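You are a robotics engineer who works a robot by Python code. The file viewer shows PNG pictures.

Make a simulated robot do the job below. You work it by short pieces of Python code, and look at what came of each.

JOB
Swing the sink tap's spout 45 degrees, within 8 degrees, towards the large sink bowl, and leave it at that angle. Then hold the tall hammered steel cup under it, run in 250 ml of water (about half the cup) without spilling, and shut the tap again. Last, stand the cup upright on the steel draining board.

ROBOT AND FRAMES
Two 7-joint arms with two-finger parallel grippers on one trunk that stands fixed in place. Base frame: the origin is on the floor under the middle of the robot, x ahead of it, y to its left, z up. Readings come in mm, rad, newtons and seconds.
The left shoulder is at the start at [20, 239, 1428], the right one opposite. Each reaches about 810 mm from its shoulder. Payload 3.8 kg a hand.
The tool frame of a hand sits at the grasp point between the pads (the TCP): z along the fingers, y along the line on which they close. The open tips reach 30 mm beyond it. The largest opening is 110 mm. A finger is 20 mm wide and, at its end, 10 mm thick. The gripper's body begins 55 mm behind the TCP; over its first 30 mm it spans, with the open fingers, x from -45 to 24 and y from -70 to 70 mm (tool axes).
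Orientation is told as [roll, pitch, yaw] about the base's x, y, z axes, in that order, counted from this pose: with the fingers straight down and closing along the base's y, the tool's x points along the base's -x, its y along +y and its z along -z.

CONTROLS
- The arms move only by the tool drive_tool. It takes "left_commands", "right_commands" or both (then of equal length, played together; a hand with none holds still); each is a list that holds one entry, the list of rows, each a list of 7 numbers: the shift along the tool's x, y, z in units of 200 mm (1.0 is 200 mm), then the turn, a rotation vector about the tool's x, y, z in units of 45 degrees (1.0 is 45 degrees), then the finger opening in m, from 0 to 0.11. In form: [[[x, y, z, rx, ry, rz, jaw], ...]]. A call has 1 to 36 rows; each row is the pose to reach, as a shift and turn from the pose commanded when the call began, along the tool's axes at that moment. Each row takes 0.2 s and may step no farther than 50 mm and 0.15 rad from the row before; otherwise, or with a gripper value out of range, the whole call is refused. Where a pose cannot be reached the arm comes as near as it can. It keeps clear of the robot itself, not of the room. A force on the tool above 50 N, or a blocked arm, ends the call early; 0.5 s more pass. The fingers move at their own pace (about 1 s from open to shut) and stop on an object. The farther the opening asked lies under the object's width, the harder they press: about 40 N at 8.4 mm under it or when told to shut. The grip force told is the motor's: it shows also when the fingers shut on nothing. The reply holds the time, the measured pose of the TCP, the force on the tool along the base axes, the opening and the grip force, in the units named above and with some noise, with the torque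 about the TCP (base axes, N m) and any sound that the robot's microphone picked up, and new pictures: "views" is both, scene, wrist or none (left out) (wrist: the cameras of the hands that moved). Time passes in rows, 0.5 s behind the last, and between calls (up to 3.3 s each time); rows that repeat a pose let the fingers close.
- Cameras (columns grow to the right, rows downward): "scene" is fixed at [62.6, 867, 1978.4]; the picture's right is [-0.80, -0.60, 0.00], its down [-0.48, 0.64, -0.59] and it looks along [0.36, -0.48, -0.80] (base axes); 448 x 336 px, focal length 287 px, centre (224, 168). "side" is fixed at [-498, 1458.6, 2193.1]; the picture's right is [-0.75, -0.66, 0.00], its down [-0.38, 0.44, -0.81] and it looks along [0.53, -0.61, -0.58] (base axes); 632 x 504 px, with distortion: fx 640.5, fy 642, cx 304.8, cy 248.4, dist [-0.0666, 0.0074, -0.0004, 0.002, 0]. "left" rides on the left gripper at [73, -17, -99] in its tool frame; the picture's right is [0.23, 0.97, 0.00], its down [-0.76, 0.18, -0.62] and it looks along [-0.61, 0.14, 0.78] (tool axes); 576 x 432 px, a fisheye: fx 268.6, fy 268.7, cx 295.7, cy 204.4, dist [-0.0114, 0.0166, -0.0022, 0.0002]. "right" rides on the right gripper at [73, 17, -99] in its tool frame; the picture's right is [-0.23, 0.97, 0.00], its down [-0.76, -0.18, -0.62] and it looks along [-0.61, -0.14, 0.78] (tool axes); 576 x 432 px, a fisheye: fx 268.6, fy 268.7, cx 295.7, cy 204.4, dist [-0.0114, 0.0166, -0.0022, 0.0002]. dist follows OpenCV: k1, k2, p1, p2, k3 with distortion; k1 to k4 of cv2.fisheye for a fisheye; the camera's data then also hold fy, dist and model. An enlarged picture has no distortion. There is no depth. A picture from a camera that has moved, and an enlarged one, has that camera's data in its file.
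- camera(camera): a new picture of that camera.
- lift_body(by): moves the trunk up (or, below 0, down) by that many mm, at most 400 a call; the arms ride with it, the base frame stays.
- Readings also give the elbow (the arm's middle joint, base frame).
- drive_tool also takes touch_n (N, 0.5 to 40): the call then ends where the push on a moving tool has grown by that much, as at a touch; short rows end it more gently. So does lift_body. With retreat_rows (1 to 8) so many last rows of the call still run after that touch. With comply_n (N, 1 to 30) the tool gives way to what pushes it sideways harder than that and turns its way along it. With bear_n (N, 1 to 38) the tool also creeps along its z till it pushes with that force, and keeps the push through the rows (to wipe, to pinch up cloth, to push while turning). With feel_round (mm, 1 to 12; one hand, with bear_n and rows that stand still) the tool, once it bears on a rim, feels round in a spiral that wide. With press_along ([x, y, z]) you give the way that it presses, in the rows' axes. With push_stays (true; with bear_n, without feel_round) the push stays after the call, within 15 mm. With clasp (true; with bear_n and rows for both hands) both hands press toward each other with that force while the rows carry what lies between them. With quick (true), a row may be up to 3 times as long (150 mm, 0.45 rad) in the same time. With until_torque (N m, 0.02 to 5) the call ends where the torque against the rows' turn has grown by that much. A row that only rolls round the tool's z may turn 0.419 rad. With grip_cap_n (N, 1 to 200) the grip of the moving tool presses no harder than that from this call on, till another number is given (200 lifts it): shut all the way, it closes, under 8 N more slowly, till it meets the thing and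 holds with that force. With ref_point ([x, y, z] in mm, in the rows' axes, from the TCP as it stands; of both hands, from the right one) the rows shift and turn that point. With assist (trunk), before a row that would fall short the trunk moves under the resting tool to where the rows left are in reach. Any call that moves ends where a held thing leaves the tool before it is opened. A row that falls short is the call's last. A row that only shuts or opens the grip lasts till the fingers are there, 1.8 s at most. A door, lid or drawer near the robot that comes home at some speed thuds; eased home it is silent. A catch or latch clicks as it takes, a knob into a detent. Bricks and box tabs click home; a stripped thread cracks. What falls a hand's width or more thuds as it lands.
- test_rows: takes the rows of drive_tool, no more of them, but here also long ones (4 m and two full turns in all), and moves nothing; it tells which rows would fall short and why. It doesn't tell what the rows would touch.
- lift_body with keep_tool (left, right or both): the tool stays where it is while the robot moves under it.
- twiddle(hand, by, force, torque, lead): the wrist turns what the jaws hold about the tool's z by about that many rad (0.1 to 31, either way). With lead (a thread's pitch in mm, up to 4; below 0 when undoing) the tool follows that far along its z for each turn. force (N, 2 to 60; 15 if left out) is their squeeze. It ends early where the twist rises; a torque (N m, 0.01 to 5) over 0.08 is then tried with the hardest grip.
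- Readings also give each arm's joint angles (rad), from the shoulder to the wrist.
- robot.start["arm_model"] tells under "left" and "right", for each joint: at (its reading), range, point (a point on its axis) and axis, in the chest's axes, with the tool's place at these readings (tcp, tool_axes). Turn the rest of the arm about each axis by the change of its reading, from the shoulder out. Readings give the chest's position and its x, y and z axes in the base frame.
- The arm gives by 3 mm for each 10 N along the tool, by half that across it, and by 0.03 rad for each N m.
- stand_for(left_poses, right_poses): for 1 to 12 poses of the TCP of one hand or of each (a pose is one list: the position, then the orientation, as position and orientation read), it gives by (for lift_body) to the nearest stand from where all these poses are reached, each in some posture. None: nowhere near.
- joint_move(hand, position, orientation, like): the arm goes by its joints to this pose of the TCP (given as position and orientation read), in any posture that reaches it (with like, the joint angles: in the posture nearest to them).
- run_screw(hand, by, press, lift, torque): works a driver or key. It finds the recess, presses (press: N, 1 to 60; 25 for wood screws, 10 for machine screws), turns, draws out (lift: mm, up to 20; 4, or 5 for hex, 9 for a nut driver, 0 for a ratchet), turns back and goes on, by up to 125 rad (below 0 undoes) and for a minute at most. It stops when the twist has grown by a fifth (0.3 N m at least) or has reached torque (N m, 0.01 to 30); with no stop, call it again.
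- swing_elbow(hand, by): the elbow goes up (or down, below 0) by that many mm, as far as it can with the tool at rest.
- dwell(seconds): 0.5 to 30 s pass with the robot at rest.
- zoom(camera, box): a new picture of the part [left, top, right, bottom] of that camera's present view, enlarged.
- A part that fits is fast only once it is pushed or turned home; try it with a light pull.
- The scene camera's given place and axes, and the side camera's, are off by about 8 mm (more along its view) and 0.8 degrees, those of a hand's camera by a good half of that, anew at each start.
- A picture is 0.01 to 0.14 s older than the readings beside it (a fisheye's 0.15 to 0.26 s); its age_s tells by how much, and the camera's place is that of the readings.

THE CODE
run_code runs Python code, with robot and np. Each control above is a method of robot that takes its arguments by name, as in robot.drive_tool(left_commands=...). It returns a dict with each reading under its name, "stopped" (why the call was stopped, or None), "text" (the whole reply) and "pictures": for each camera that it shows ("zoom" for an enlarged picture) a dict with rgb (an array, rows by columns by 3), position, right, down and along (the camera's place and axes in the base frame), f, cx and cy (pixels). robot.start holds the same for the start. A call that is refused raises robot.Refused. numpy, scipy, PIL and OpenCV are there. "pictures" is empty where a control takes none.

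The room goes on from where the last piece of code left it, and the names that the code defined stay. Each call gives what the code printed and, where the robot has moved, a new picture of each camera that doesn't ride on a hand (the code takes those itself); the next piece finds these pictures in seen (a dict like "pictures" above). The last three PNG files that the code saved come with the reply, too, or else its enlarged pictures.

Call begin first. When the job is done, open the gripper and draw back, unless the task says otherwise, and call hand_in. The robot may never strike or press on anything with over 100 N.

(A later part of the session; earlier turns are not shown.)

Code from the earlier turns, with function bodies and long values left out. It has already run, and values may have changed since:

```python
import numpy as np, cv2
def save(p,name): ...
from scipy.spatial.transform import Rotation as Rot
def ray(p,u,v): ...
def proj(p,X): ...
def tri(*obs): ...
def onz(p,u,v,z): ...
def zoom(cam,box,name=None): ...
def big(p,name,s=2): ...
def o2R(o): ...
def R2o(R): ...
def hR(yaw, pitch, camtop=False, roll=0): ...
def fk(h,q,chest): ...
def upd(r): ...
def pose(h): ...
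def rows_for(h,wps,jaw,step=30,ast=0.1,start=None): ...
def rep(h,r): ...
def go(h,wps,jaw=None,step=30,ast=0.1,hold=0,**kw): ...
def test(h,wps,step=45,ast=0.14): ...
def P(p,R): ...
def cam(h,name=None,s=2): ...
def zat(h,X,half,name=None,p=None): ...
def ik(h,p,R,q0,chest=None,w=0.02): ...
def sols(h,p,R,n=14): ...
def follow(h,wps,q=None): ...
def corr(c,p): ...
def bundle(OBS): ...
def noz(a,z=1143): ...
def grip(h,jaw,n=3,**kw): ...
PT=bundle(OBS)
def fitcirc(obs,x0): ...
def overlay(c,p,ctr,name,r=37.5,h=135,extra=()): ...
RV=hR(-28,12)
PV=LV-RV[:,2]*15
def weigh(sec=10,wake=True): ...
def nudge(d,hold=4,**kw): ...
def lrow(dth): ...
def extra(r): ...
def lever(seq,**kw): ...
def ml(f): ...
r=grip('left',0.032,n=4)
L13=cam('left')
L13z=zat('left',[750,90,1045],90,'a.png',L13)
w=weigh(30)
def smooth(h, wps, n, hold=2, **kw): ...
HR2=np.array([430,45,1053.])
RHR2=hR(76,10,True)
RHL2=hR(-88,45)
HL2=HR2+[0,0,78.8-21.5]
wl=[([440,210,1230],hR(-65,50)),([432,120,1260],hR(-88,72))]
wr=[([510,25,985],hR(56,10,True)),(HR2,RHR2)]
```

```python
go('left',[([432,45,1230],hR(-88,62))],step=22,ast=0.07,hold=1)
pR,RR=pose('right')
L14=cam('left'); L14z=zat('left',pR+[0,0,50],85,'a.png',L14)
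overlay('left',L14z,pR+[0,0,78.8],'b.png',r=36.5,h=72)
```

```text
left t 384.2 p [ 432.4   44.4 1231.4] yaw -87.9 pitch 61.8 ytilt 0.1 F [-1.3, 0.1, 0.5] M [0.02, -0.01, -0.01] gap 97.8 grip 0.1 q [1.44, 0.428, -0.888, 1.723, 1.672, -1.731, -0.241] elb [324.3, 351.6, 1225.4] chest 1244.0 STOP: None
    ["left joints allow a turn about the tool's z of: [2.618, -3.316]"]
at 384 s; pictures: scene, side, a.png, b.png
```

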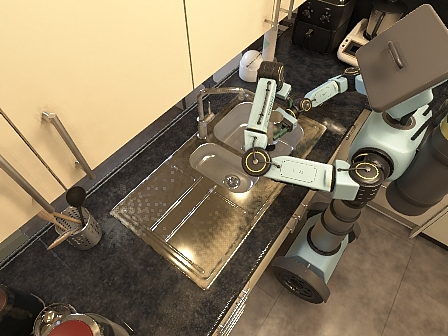

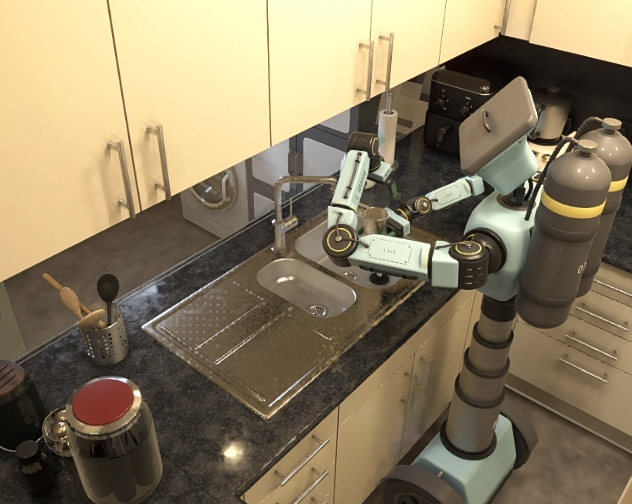

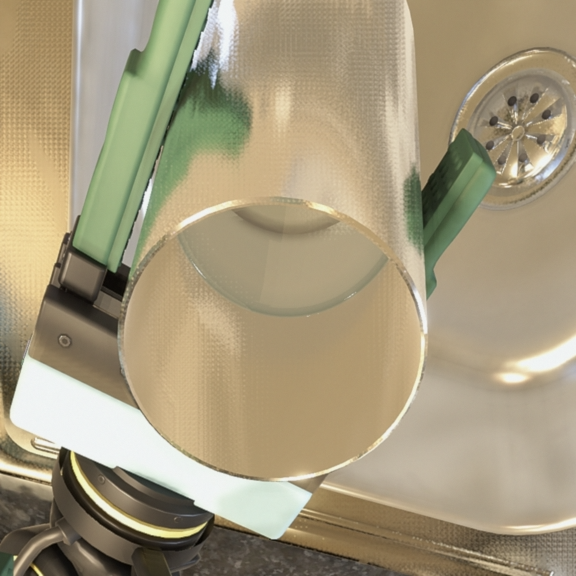

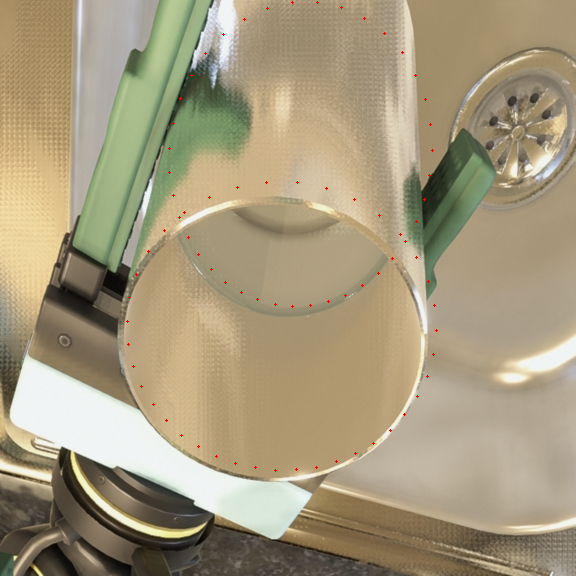

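```python
x,res=fitcirc([('left',L14z,[(119,345),(427,335),(270,199),(275,480),(160,245),(385,243),(170,443),(385,438)]),],list(pR+[0,0,78.8])+[37.3]); print(x,res,pR)
HL2=np.array([pR[0]-1,pR[1]-2,pR[2]+78.8-21.5])
go('left',[(HL2-RHL2[:,2]*90+[0,0,15],RHL2)],step=18,ast=0.06,hold=1)
L15=cam('left'); L15z=zat('left',pR+[0,0,40],130,None,L15); overlay('left',L15z,HL2+[0,0,21.5],'a.png')
go('left',[(HL2-RHL2[:,2]*70,RHL2),(HL2,RHL2)],step=9,touch_n=3,hold=2)
r=upd(robot.dwell(seconds=3)); print(r['left_mean force'],r['right_mean force'],r['left_position'],r['right_position'],HL2)
R15=cam('right','b.png'); L16=cam('left','c.png')
```

```text
[ 433.7   19.4 1105.    43.5] [0.2 0.2 0.1 0.2 0.5 0.3 0.3 0.2] [ 430.7   43.7 1052.7]
left t 385.7 p [ 426.   105.6 1187.7] yaw -88.0 pitch 45.0 ytilt -0.0 F [0.3, 0.0, -1.0] M [0.03, 0.0, 0.02] gap 97.8 grip 0.2 q [1.119, 0.688, -0.696, 1.902, 1.751, -1.501, -0.428] elb [264.4, 430.3, 1151.0] chest 1244.0 STOP: None
    ["left joints allow a turn about the tool's z of: [2.443, -3.491]"]
left t 390.4 p [ 432.1   43.5 1112. ] yaw -88.0 pitch 45.0 ytilt -0.0 F [-1.3, 1.2, 0.1] M [0.05, 0.01, 0.02] gap 97.8 grip 0.1 q [1.011, 0.564, -0.826, 1.89, 1.548, -1.368, -0.426] elb [270.4, 392.0, 1110.5] chest 1244.0 STOP: None
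    ["left joints allow a turn about the tool's z of: [2.443, -3.316]"]
[0.02, -0.1, -0.16] [-0.06, -0.06, -4.06] [432.1, 43.6, 1112.0] [430.5, 43.6, 1053.0] [ 429.7   41.7 1110. ]
at 393 s; pictures: scene, side, a.png, b.png, c.png
```

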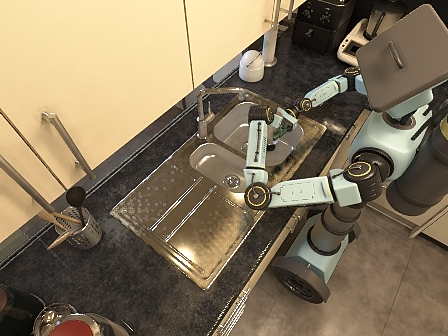

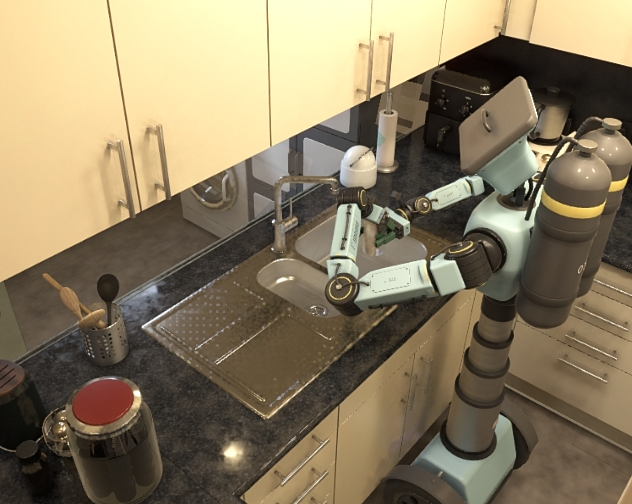

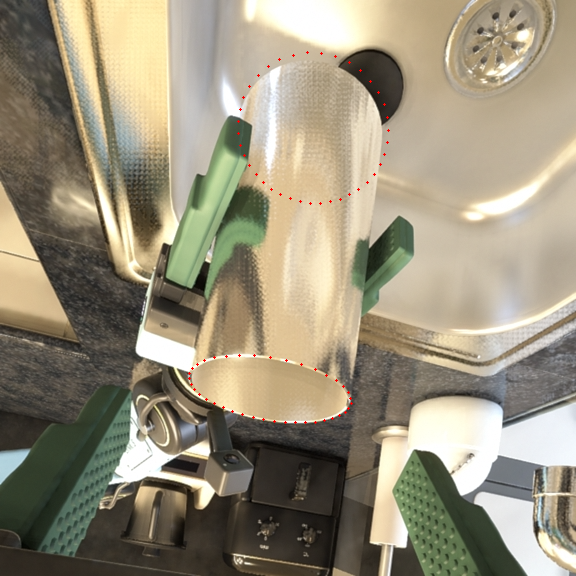

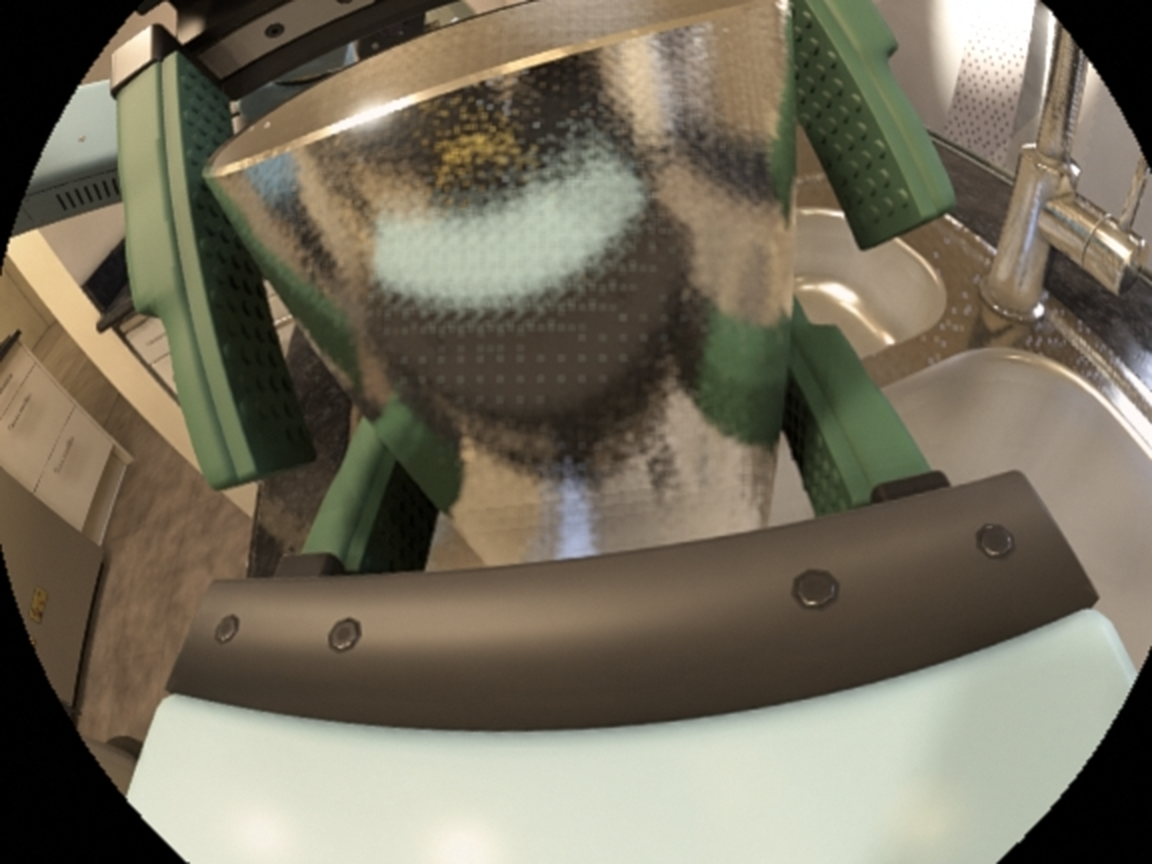

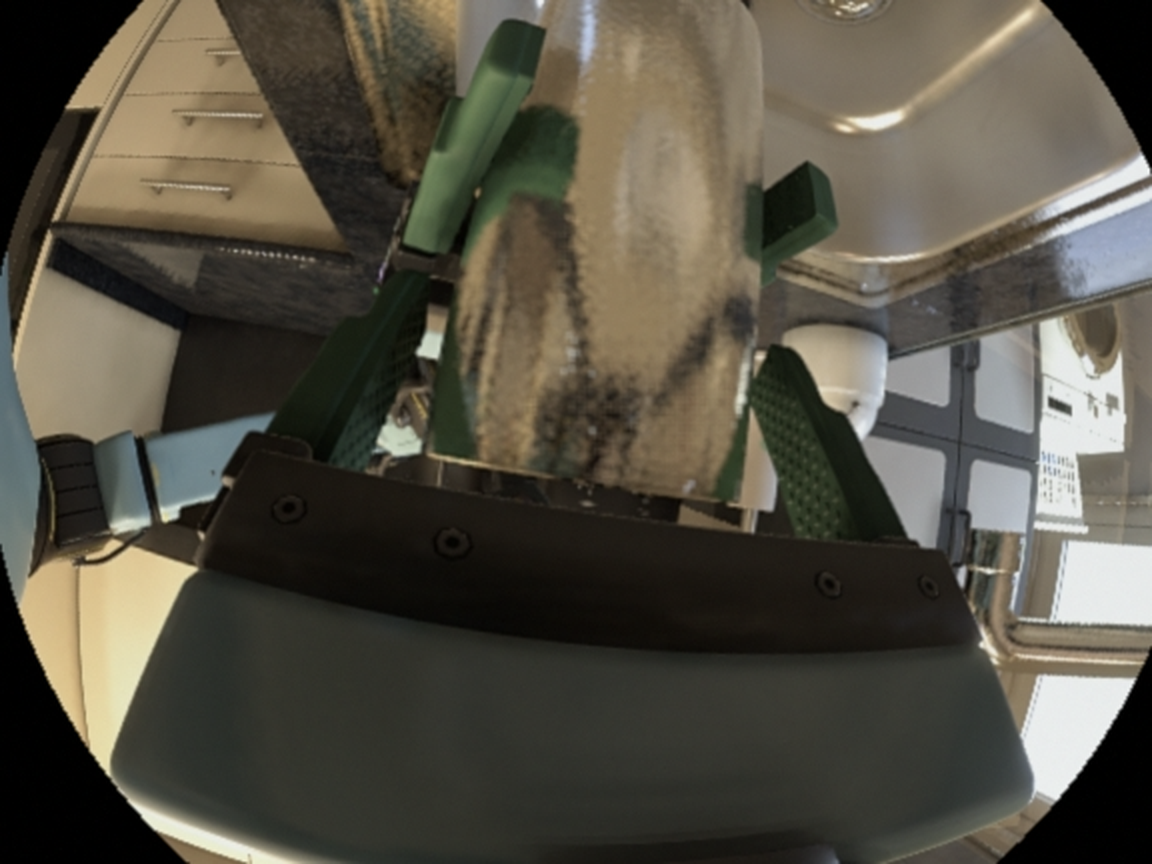

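```python
go('left',[(HL2+[0.5,0,0],RHL2)],hold=2)
r=grip('left',0.0,n=7,grip_cap_n=38)
print(r['right_mean force'])
assert 71<r['left_finger_gap']<77 and r['left_grip_force']>25
r=grip('right',0.098,n=4); print(r['left_mean force'],r['left_finger_gap'])
L17=cam('left','a.png'); R16=cam('right','b.png')
```

```text
left t 394.0 p [ 428.    40.4 1107.9] yaw -88.1 pitch 45.1 ytilt -0.1 F [-0.5, 1.0, 0.1] M [0.01, -0.02, 0.03] gap 97.8 grip 0.1 q [1.005, 0.564, -0.829, 1.899, 1.541, -1.365, -0.421] elb [271.7, 393.8, 1110.0] chest 1244.0 STOP: None
    ["left joints allow a turn about the tool's z of: [2.443, -3.316]"]
left t 396.0 p [ 428.1   40.3 1108.3] yaw -88.2 pitch 45.1 ytilt -0.2 F [-0.8, 0.3, 0.6] M [0.02, -0.01, 0.03] gap 74.6 grip 39.9 q [1.005, 0.562, -0.829, 1.897, 1.541, -1.365, -0.421] elb [270.7, 390.9, 1105.8] chest 1244.0 STOP: None
    ["left joints allow a turn about the tool's z of: [2.443, -3.316]"]
   mean [-0.22, 0.21, -0.19]
[0.28, -0.45, -3.39]
right t 397.2 p [ 429.5   42.  1054.7] yaw 76.2 pitch 9.8 ytilt -0.1 F [0.3, 0.3, -0.1] M [0.02, 0.0, 0.03] gap 98.0 grip 0.2 q [1.103, 0.649, -1.492, 1.894, -1.269, 0.129, -0.73] elb [268.7, -409.5, 1120.2] chest 1244.0 STOP: None
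    ["right joints allow a turn about the tool's z of: [6.283, -2.443]"]
   mean [-0.01, -0.01, -0.35]
[-0.25, 0.12, 0.21] 74.6
at 397 s; pictures: scene, side, a.png, b.png
```

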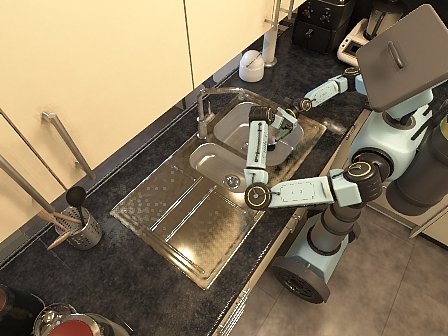

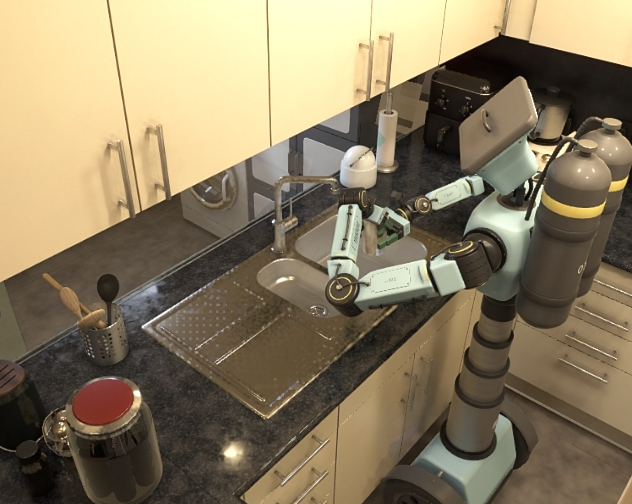

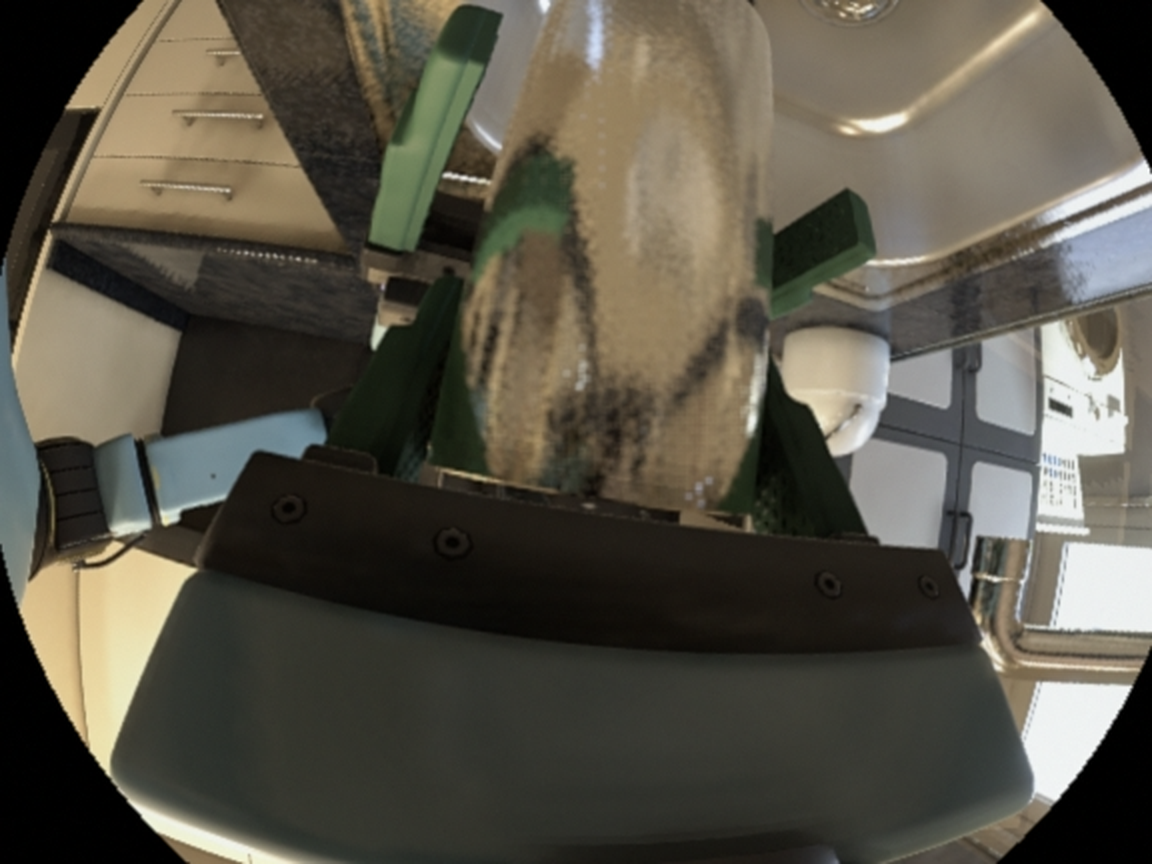

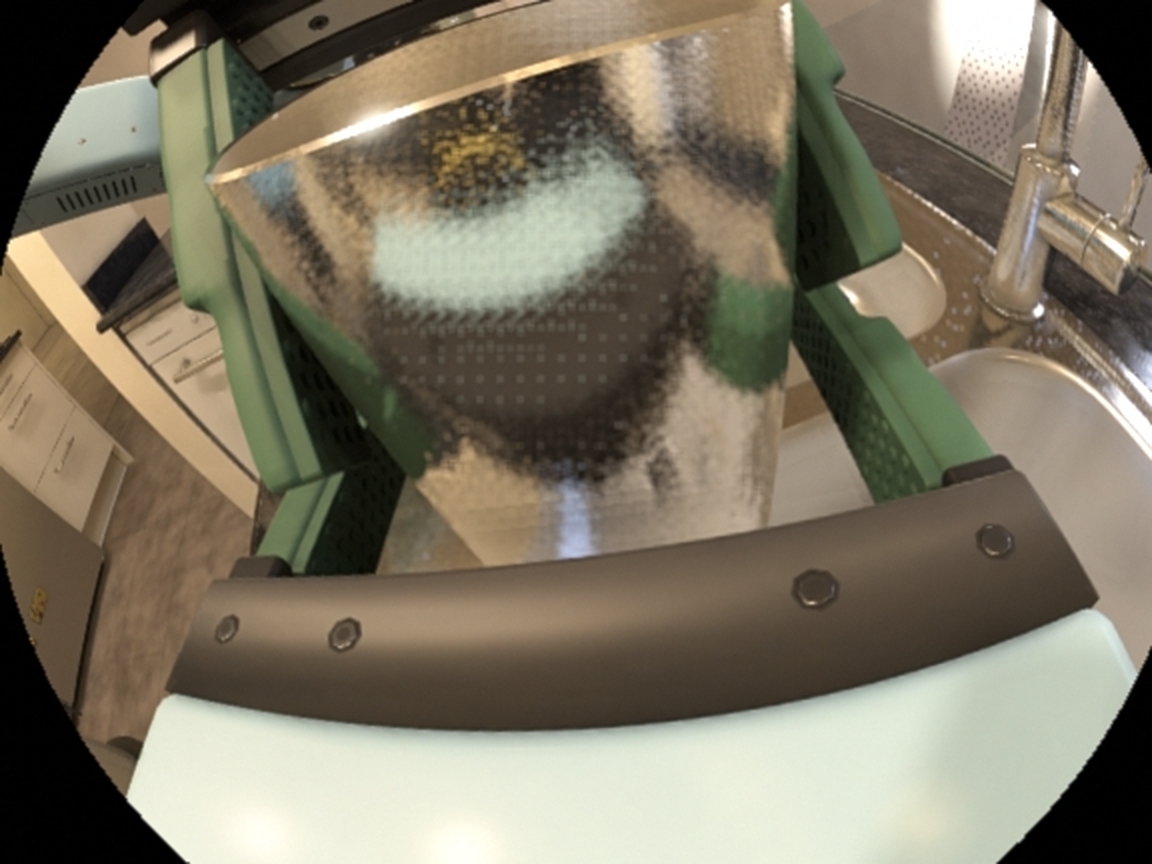

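```python
pR,RR=pose('right')
go('right',[(pR-RR[:,2]*60,RR)],step=10,touch_n=4)
go('right',[(pR-RR[:,2]*140,RR)],step=20,hold=1)
R17=cam('right'); R17z=zat('right',HL2-[0,0,40],120); overlay('right',R17z,pose('left')[0]+[0,0,22.5],'a.png')
TB=np.array([420,525,1060.]); RB_=hR(10,45)
wl=[([435,290,1095],hR(-45,45)),(TB,RB_)]
follow('left',wl); test('left',wl+[(TB-[0,0,50],RB_)])
smooth('left',wl,34)
r=upd(robot.dwell(seconds=10)); print(r['left_mean force'])
L18=cam('left','b.png')
sc=zoom('side',[190,270,340,420],'c.png')
```

```text
right t 400.0 p [ 416.1  -15.1 1065.2] yaw 76.4 pitch 10.0 ytilt -0.1 F [0.2, -0.7, 0.3] M [-0.01, -0.04, -0.03] gap 98.0 grip 0.0 q [0.96, 0.824, -1.304, 2.012, -1.159, 0.26, -0.876] elb [220.6, -454.7, 1113.9] chest 1244.0 STOP: None
    ["right joints allow a turn about the tool's z of: [6.109, -2.269]"]
right t 401.4 p [ 393.7  -92.2 1077.3] yaw 76.4 pitch 9.8 ytilt -0.1 F [-0.3, -0.1, 0.4] M [0.02, 0.01, 0.0] gap 98.0 grip 0.0 q [0.747, 1.038, -1.038, 2.112, -0.927, 0.419, -1.108] elb [156.1, -502.6, 1117.5] chest 1244.0 STOP: None
    ["right joints allow a turn about the tool's z of: [5.934, -2.094]"]
[ 435.  290. 1095.] [ 0.59  1.32 -0.52  2.13  1.52 -0.97 -0.12] err 0.0 elb [  94.  547. 1179.] wr [ 340.  385. 1229.]
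[ 420.  525. 1060.] [ 0.5   1.8  -0.82  2.03  0.98 -0.58  0.91] err 0.0 elb [  13.  558. 1299.] wr [ 288.  502. 1194.]
15 every row is in reach
left t 409.3 p [ 423.1  523.5 1060.6] yaw 9.5 pitch 45.0 ytilt -0.1 F [0.3, 0.0, -0.2] M [0.0, 0.01, -0.03] gap 74.6 grip 39.9 q [0.449, 1.801, -0.766, 2.023, 0.995, -0.576, 0.904] elb [14.8, 557.5, 1301.2] chest 1243.3 STOP: None
    ["left joints allow a turn about the tool's z of: [6.283, -2.094]"]
[-0.01, -0.01, 0.01]
at 419 s; pictures: scene, side, a.png, b.png, c.png
```

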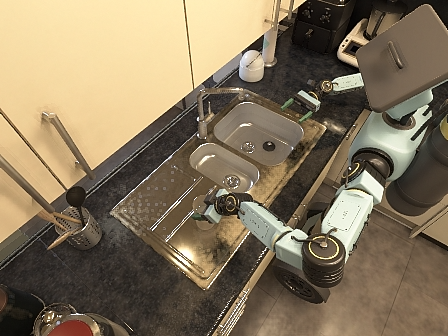

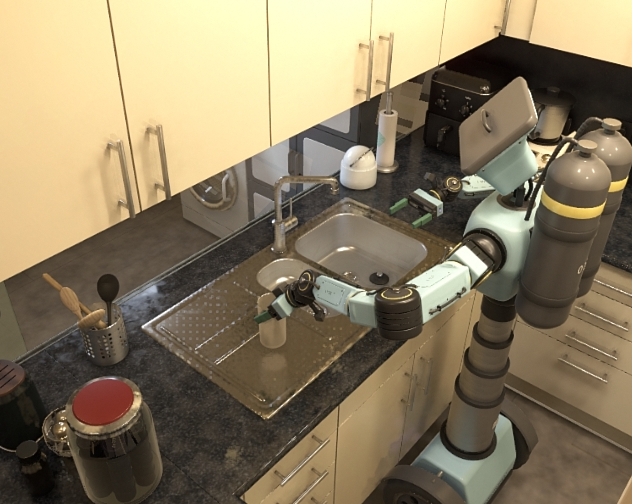

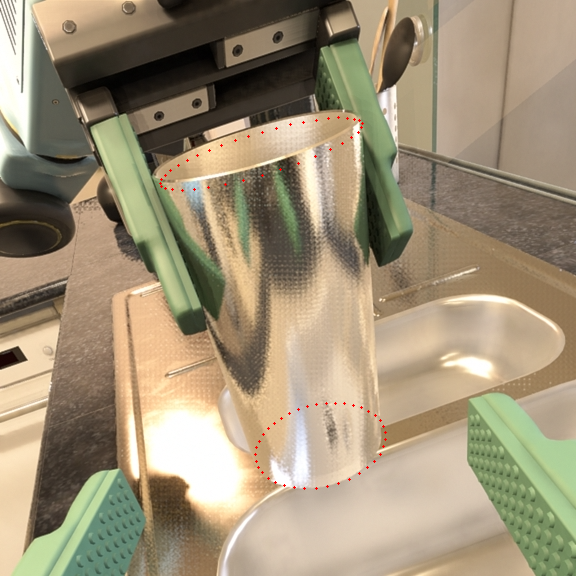

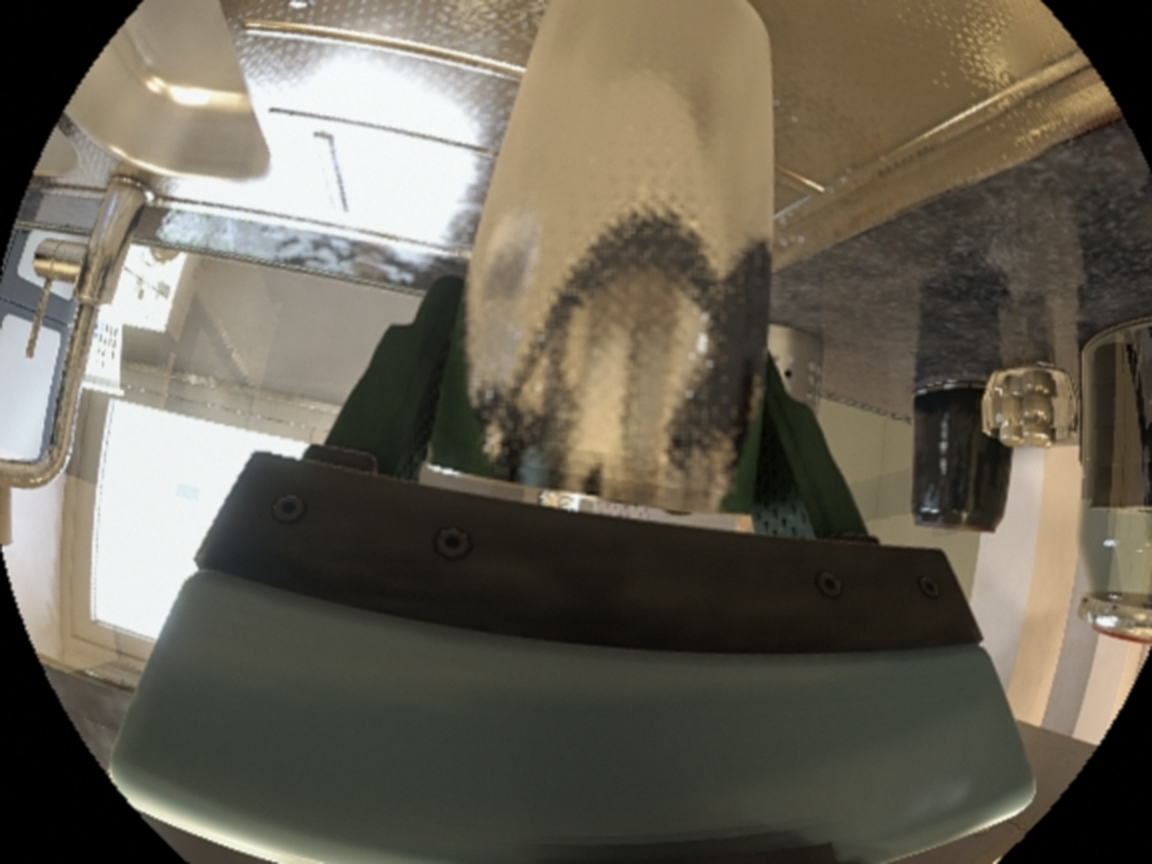

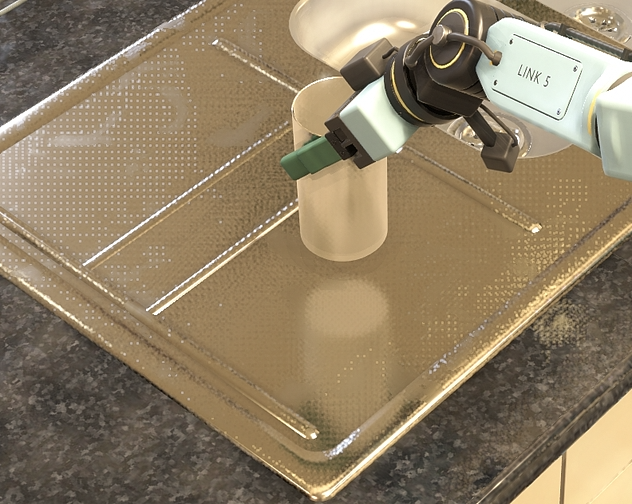

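```python
pL,RL=pose('left')
go('left',[(pL+[0,0,10],RB_),(pL+[0,0,25],RB_)],step=5,hold=2)
r=upd(robot.dwell(seconds=20)); print(r['left_mean force'],ml(-r['left_mean force'][2]))
smooth('left',[(np.array([418,525,1033.]),RB_)],10)
r=go('left',[(np.array([418,525,1005.]),RB_)],step=1.2,touch_n=4)
r=upd(robot.dwell(seconds=3)); print(r['left_mean force'],r['left_position'])
sc=zoom('side',[220,280,330,390],'c.png')
```

```text
left t 420.8 p [ 422.6  523.9 1086.3] yaw 10.0 pitch 45.1 ytilt -0.1 F [-0.2, 0.8, -0.7] M [0.01, -0.01, 0.03] gap 74.6 grip 39.8 q [0.457, 1.836, -0.717, 2.033, 1.086, -0.609, 0.855] elb [9.8, 554.7, 1311.9] chest 1243.3 STOP: None
    ["left joints allow a turn about the tool's z of: [6.283, -2.269]"]
[0.01, 0.0, 0.04] -162.0795107033639
left t 443.4 p [ 416.4  526.7 1033. ] yaw 10.3 pitch 44.6 ytilt 0.2 F [0.3, 0.4, -0.3] M [0.01, 0.02, -0.01] gap 74.6 grip 39.8 q [0.456, 1.778, -0.853, 2.021, 0.843, -0.536, 1.021] elb [16.5, 558.3, 1294.0] chest 1243.3 STOP: None
    ["left joints allow a turn about the tool's z of: [6.283, -2.094]"]
left t 447.6 p [ 417.6  523.8 1017.4] yaw 10.4 pitch 45.0 ytilt 0.3 F [0.8, -1.0, 0.6] M [0.01, 0.01, -0.05] gap 74.6 grip 39.5 q [0.452, 1.742, -0.876, 2.007, 0.784, -0.536, 1.052] elb [22.3, 560.8, 1282.4] chest 1243.5 STOP: stopped in row 18 (left hand): the force on the tool changed by as much as was asked; the commanded pose now lies on the row's line, as far along as the tool got
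    ["left joints allow a turn about the tool's z of: [6.283, -2.094]", "stopped in row 18 (left hand): the force on the tool changed by as much as was asked; the commanded pose now lies on the row's line, as far along as the tool got"]
[0.76, -1.08, 0.19] [417.5, 524.1, 1017.4]
at 451 s; pictures: scene, side, c.png
```

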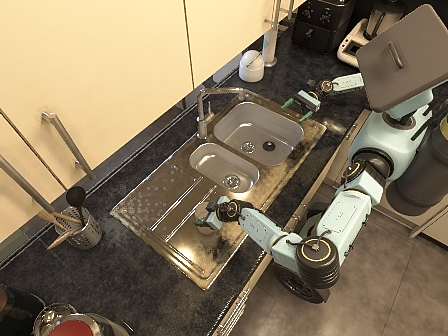

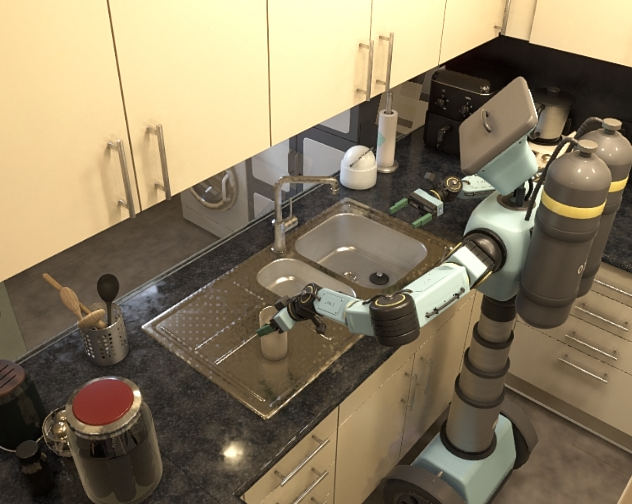

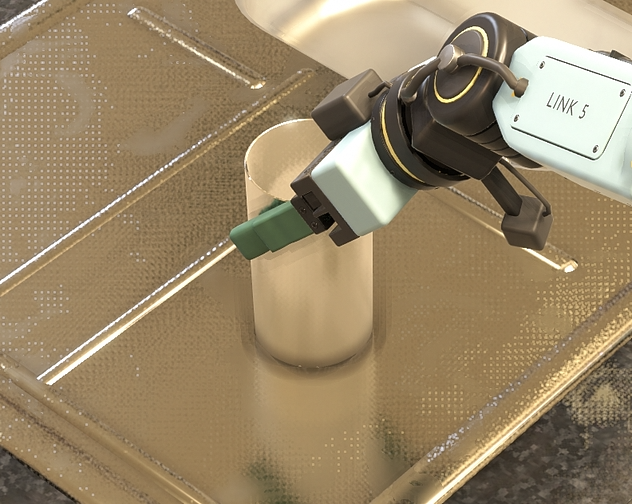

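```python
r=grip('left',0.11,n=5)
pL,RL=pose('left'); CF=np.r_[pL[:2],pL[2]+23]
go('left',[(pL-RL[:,2]*75,RL)],step=10,touch_n=4)
go('left',[(pL+[-10,-2,135],hR(10,66))],step=20,ast=0.07,hold=2)
L19=cam('left'); L19z=zat('left',CF-[0,0,35],85,'a.png',L19)
overlay('left',L19z,CF,'b.png',r=36.5,h=70)
sc=zoom('side',[220,280,330,390],'c.png')
```

```text
left t 452.7 p [ 418.6  525.3 1016.8] yaw 10.1 pitch 44.9 ytilt 0.2 F [0.1, 0.4, -0.5] M [0.02, 0.01, 0.0] gap 109.9 grip 0.2 q [0.45, 1.74, -0.876, 2.002, 0.784, -0.534, 1.051] elb [22.9, 557.9, 1280.0] chest 1243.5 STOP: None
    ["left joints allow a turn about the tool's z of: [6.283, -2.094]"]
   mean [-0.03, 0.11, 0.06]
left t 456.2 p [ 367.2  515.7 1069. ] yaw 10.1 pitch 44.9 ytilt 0.2 F [-0.7, -0.1, 0.7] M [0.0, -0.01, -0.01] gap 109.9 grip 0.0 q [0.511, 2.005, -0.948, 2.201, 0.824, -0.456, 1.141] elb [-19.3, 543.4, 1351.9] chest 1243.5 STOP: None
    ["left joints allow a turn about the tool's z of: [6.283, -2.269]"]
left t 458.0 p [ 407.6  523.4 1152.4] yaw 10.0 pitch 66.3 ytilt -0.1 F [0.0, -0.1, -0.6] M [-0.03, 0.0, 0.0] gap 109.9 grip 0.0 q [0.044, 2.086, -0.229, 1.845, 1.881, -0.894, 0.382] elb [45.8, 520.7, 1396.1] chest 1243.5 STOP: None
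    ["left joints allow a turn about the tool's z of: [3.316, -3.142]"]
at 458 s; pictures: scene, side, a.png, b.png, c.png
```

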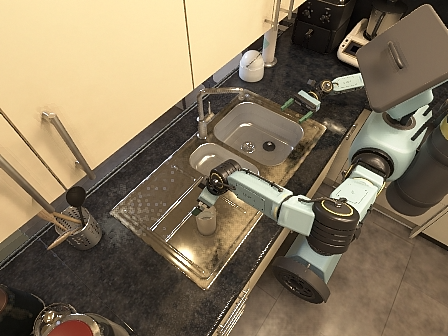

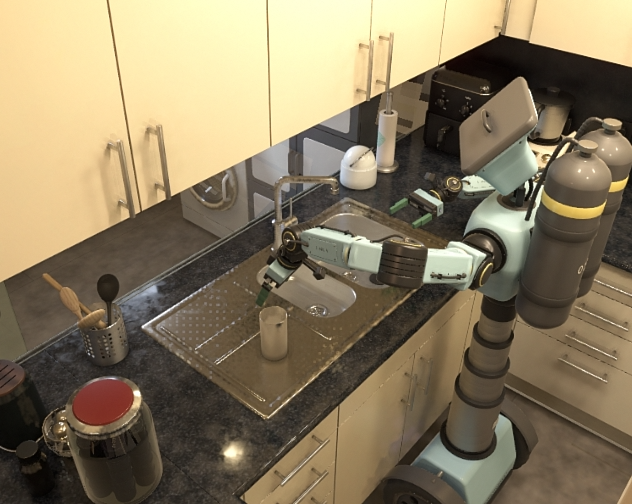

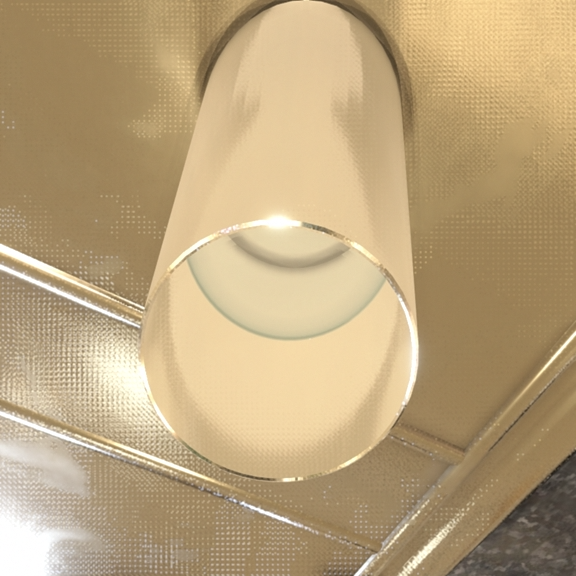

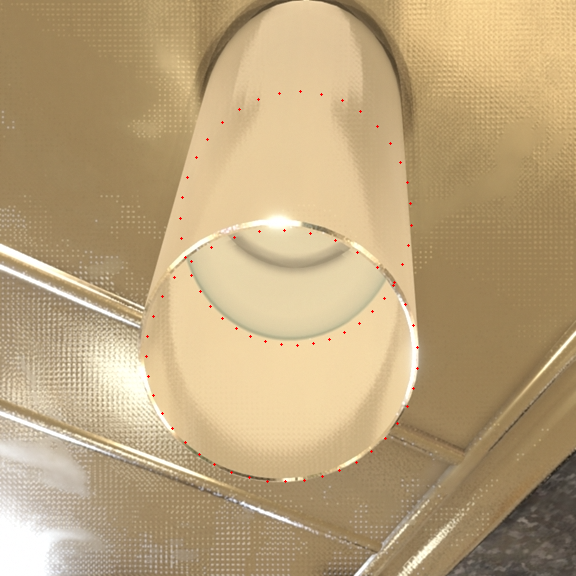

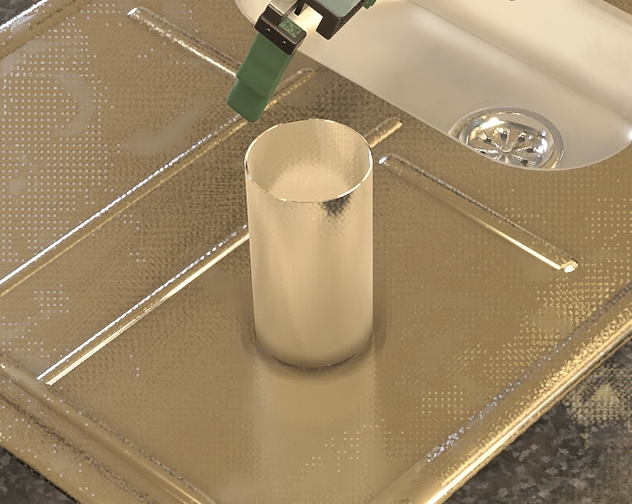

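```python
go('left',[([290,400,1270],hR(0,80))],step=25,ast=0.08,hold=1)
pR,RR=pose('right')
go('right',[(pR+[-10,-30,90],RR)],jaw=0.11,step=20,hold=1)
upd(robot.dwell(seconds=3))
f1=zoom('side',[240,150,380,270],'a.png'); f2=zoom('scene',[180,70,270,150],'b.png'); f3=zoom('side',[130,180,470,450],'c.png')
for n in ('nring2','nbot2','ltip'): print(n,proj(corr('side',f1),PT[n]).round(0),proj(corr('scene',f2),PT[n]).round(0))
```

```text
left t 460.3 p [ 290.6  398.9 1268.7] yaw -0.7 pitch 79.9 ytilt -0.1 F [0.0, -0.8, -0.4] M [-0.01, -0.02, -0.01] gap 109.9 grip 0.1 q [0.377, 2.304, -0.087, 2.115, 2.278, -1.342, 0.351] elb [-32.3, 481.8, 1452.9] chest 1243.0 STOP: None
    ["left joints allow a turn about the tool's z of: [3.665, -2.793]"]
right t 461.6 p [ 383.8 -124.9 1168. ] yaw 76.2 pitch 10.0 ytilt -0.1 F [-0.5, -0.9, -0.2] M [-0.01, 0.02, 0.05] gap 109.8 grip 0.0 q [0.901, 1.185, -0.951, 2.22, -0.862, 0.492, -0.913] elb [142.7, -525.7, 1169.1] chest 1243.0 STOP: None
    ["right joints allow a turn about the tool's z of: [5.411, -2.443]"]
nring2 [420. 161.] [294. 108.]
nbot2 [420. 179.] [294. 120.]
ltip [234. 202.] [156. 133.]
at 465 s; pictures: scene, side, a.png, b.png, c.png
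```

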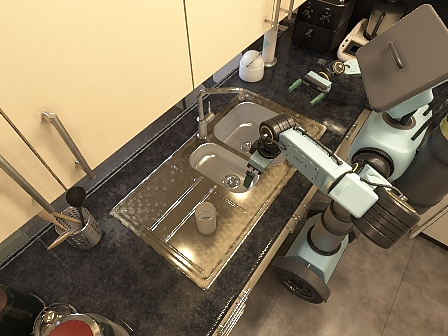

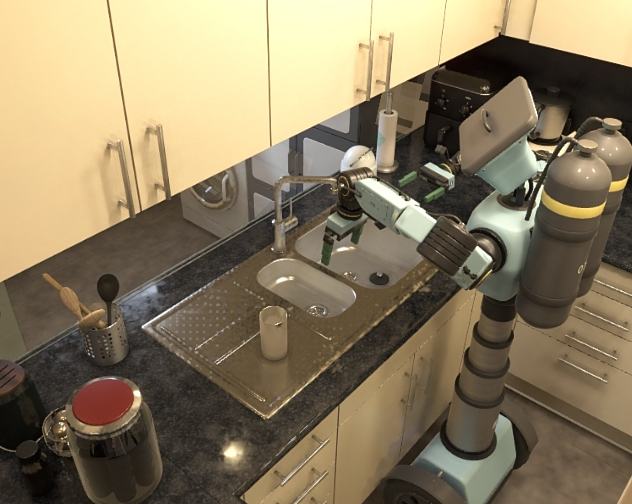

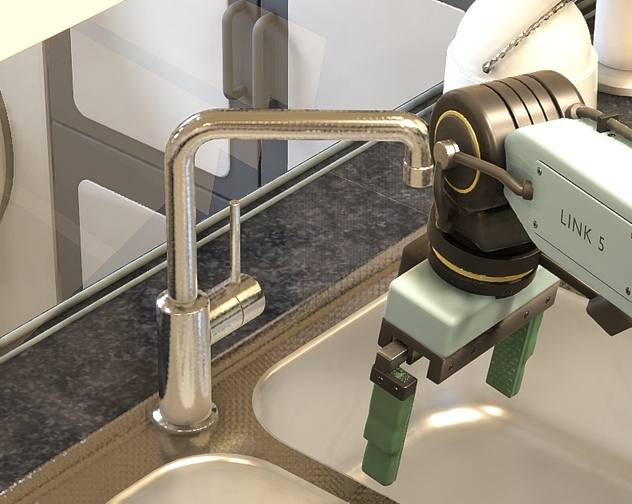

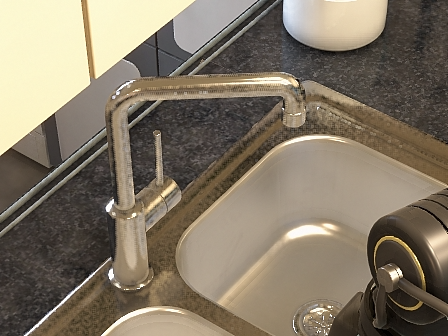

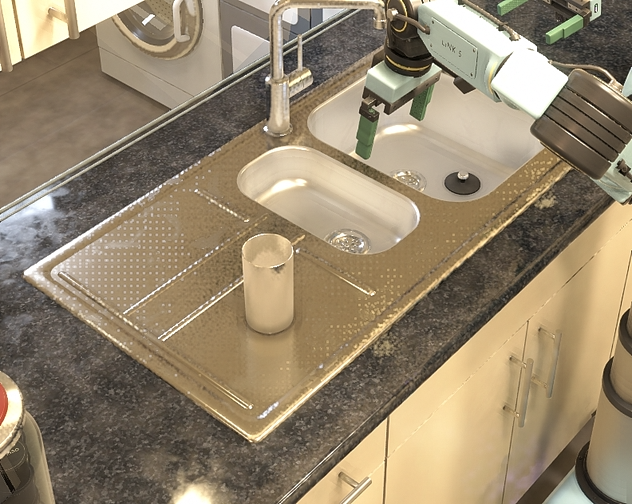

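Request:
hand_in()

```text
Handed in.
```

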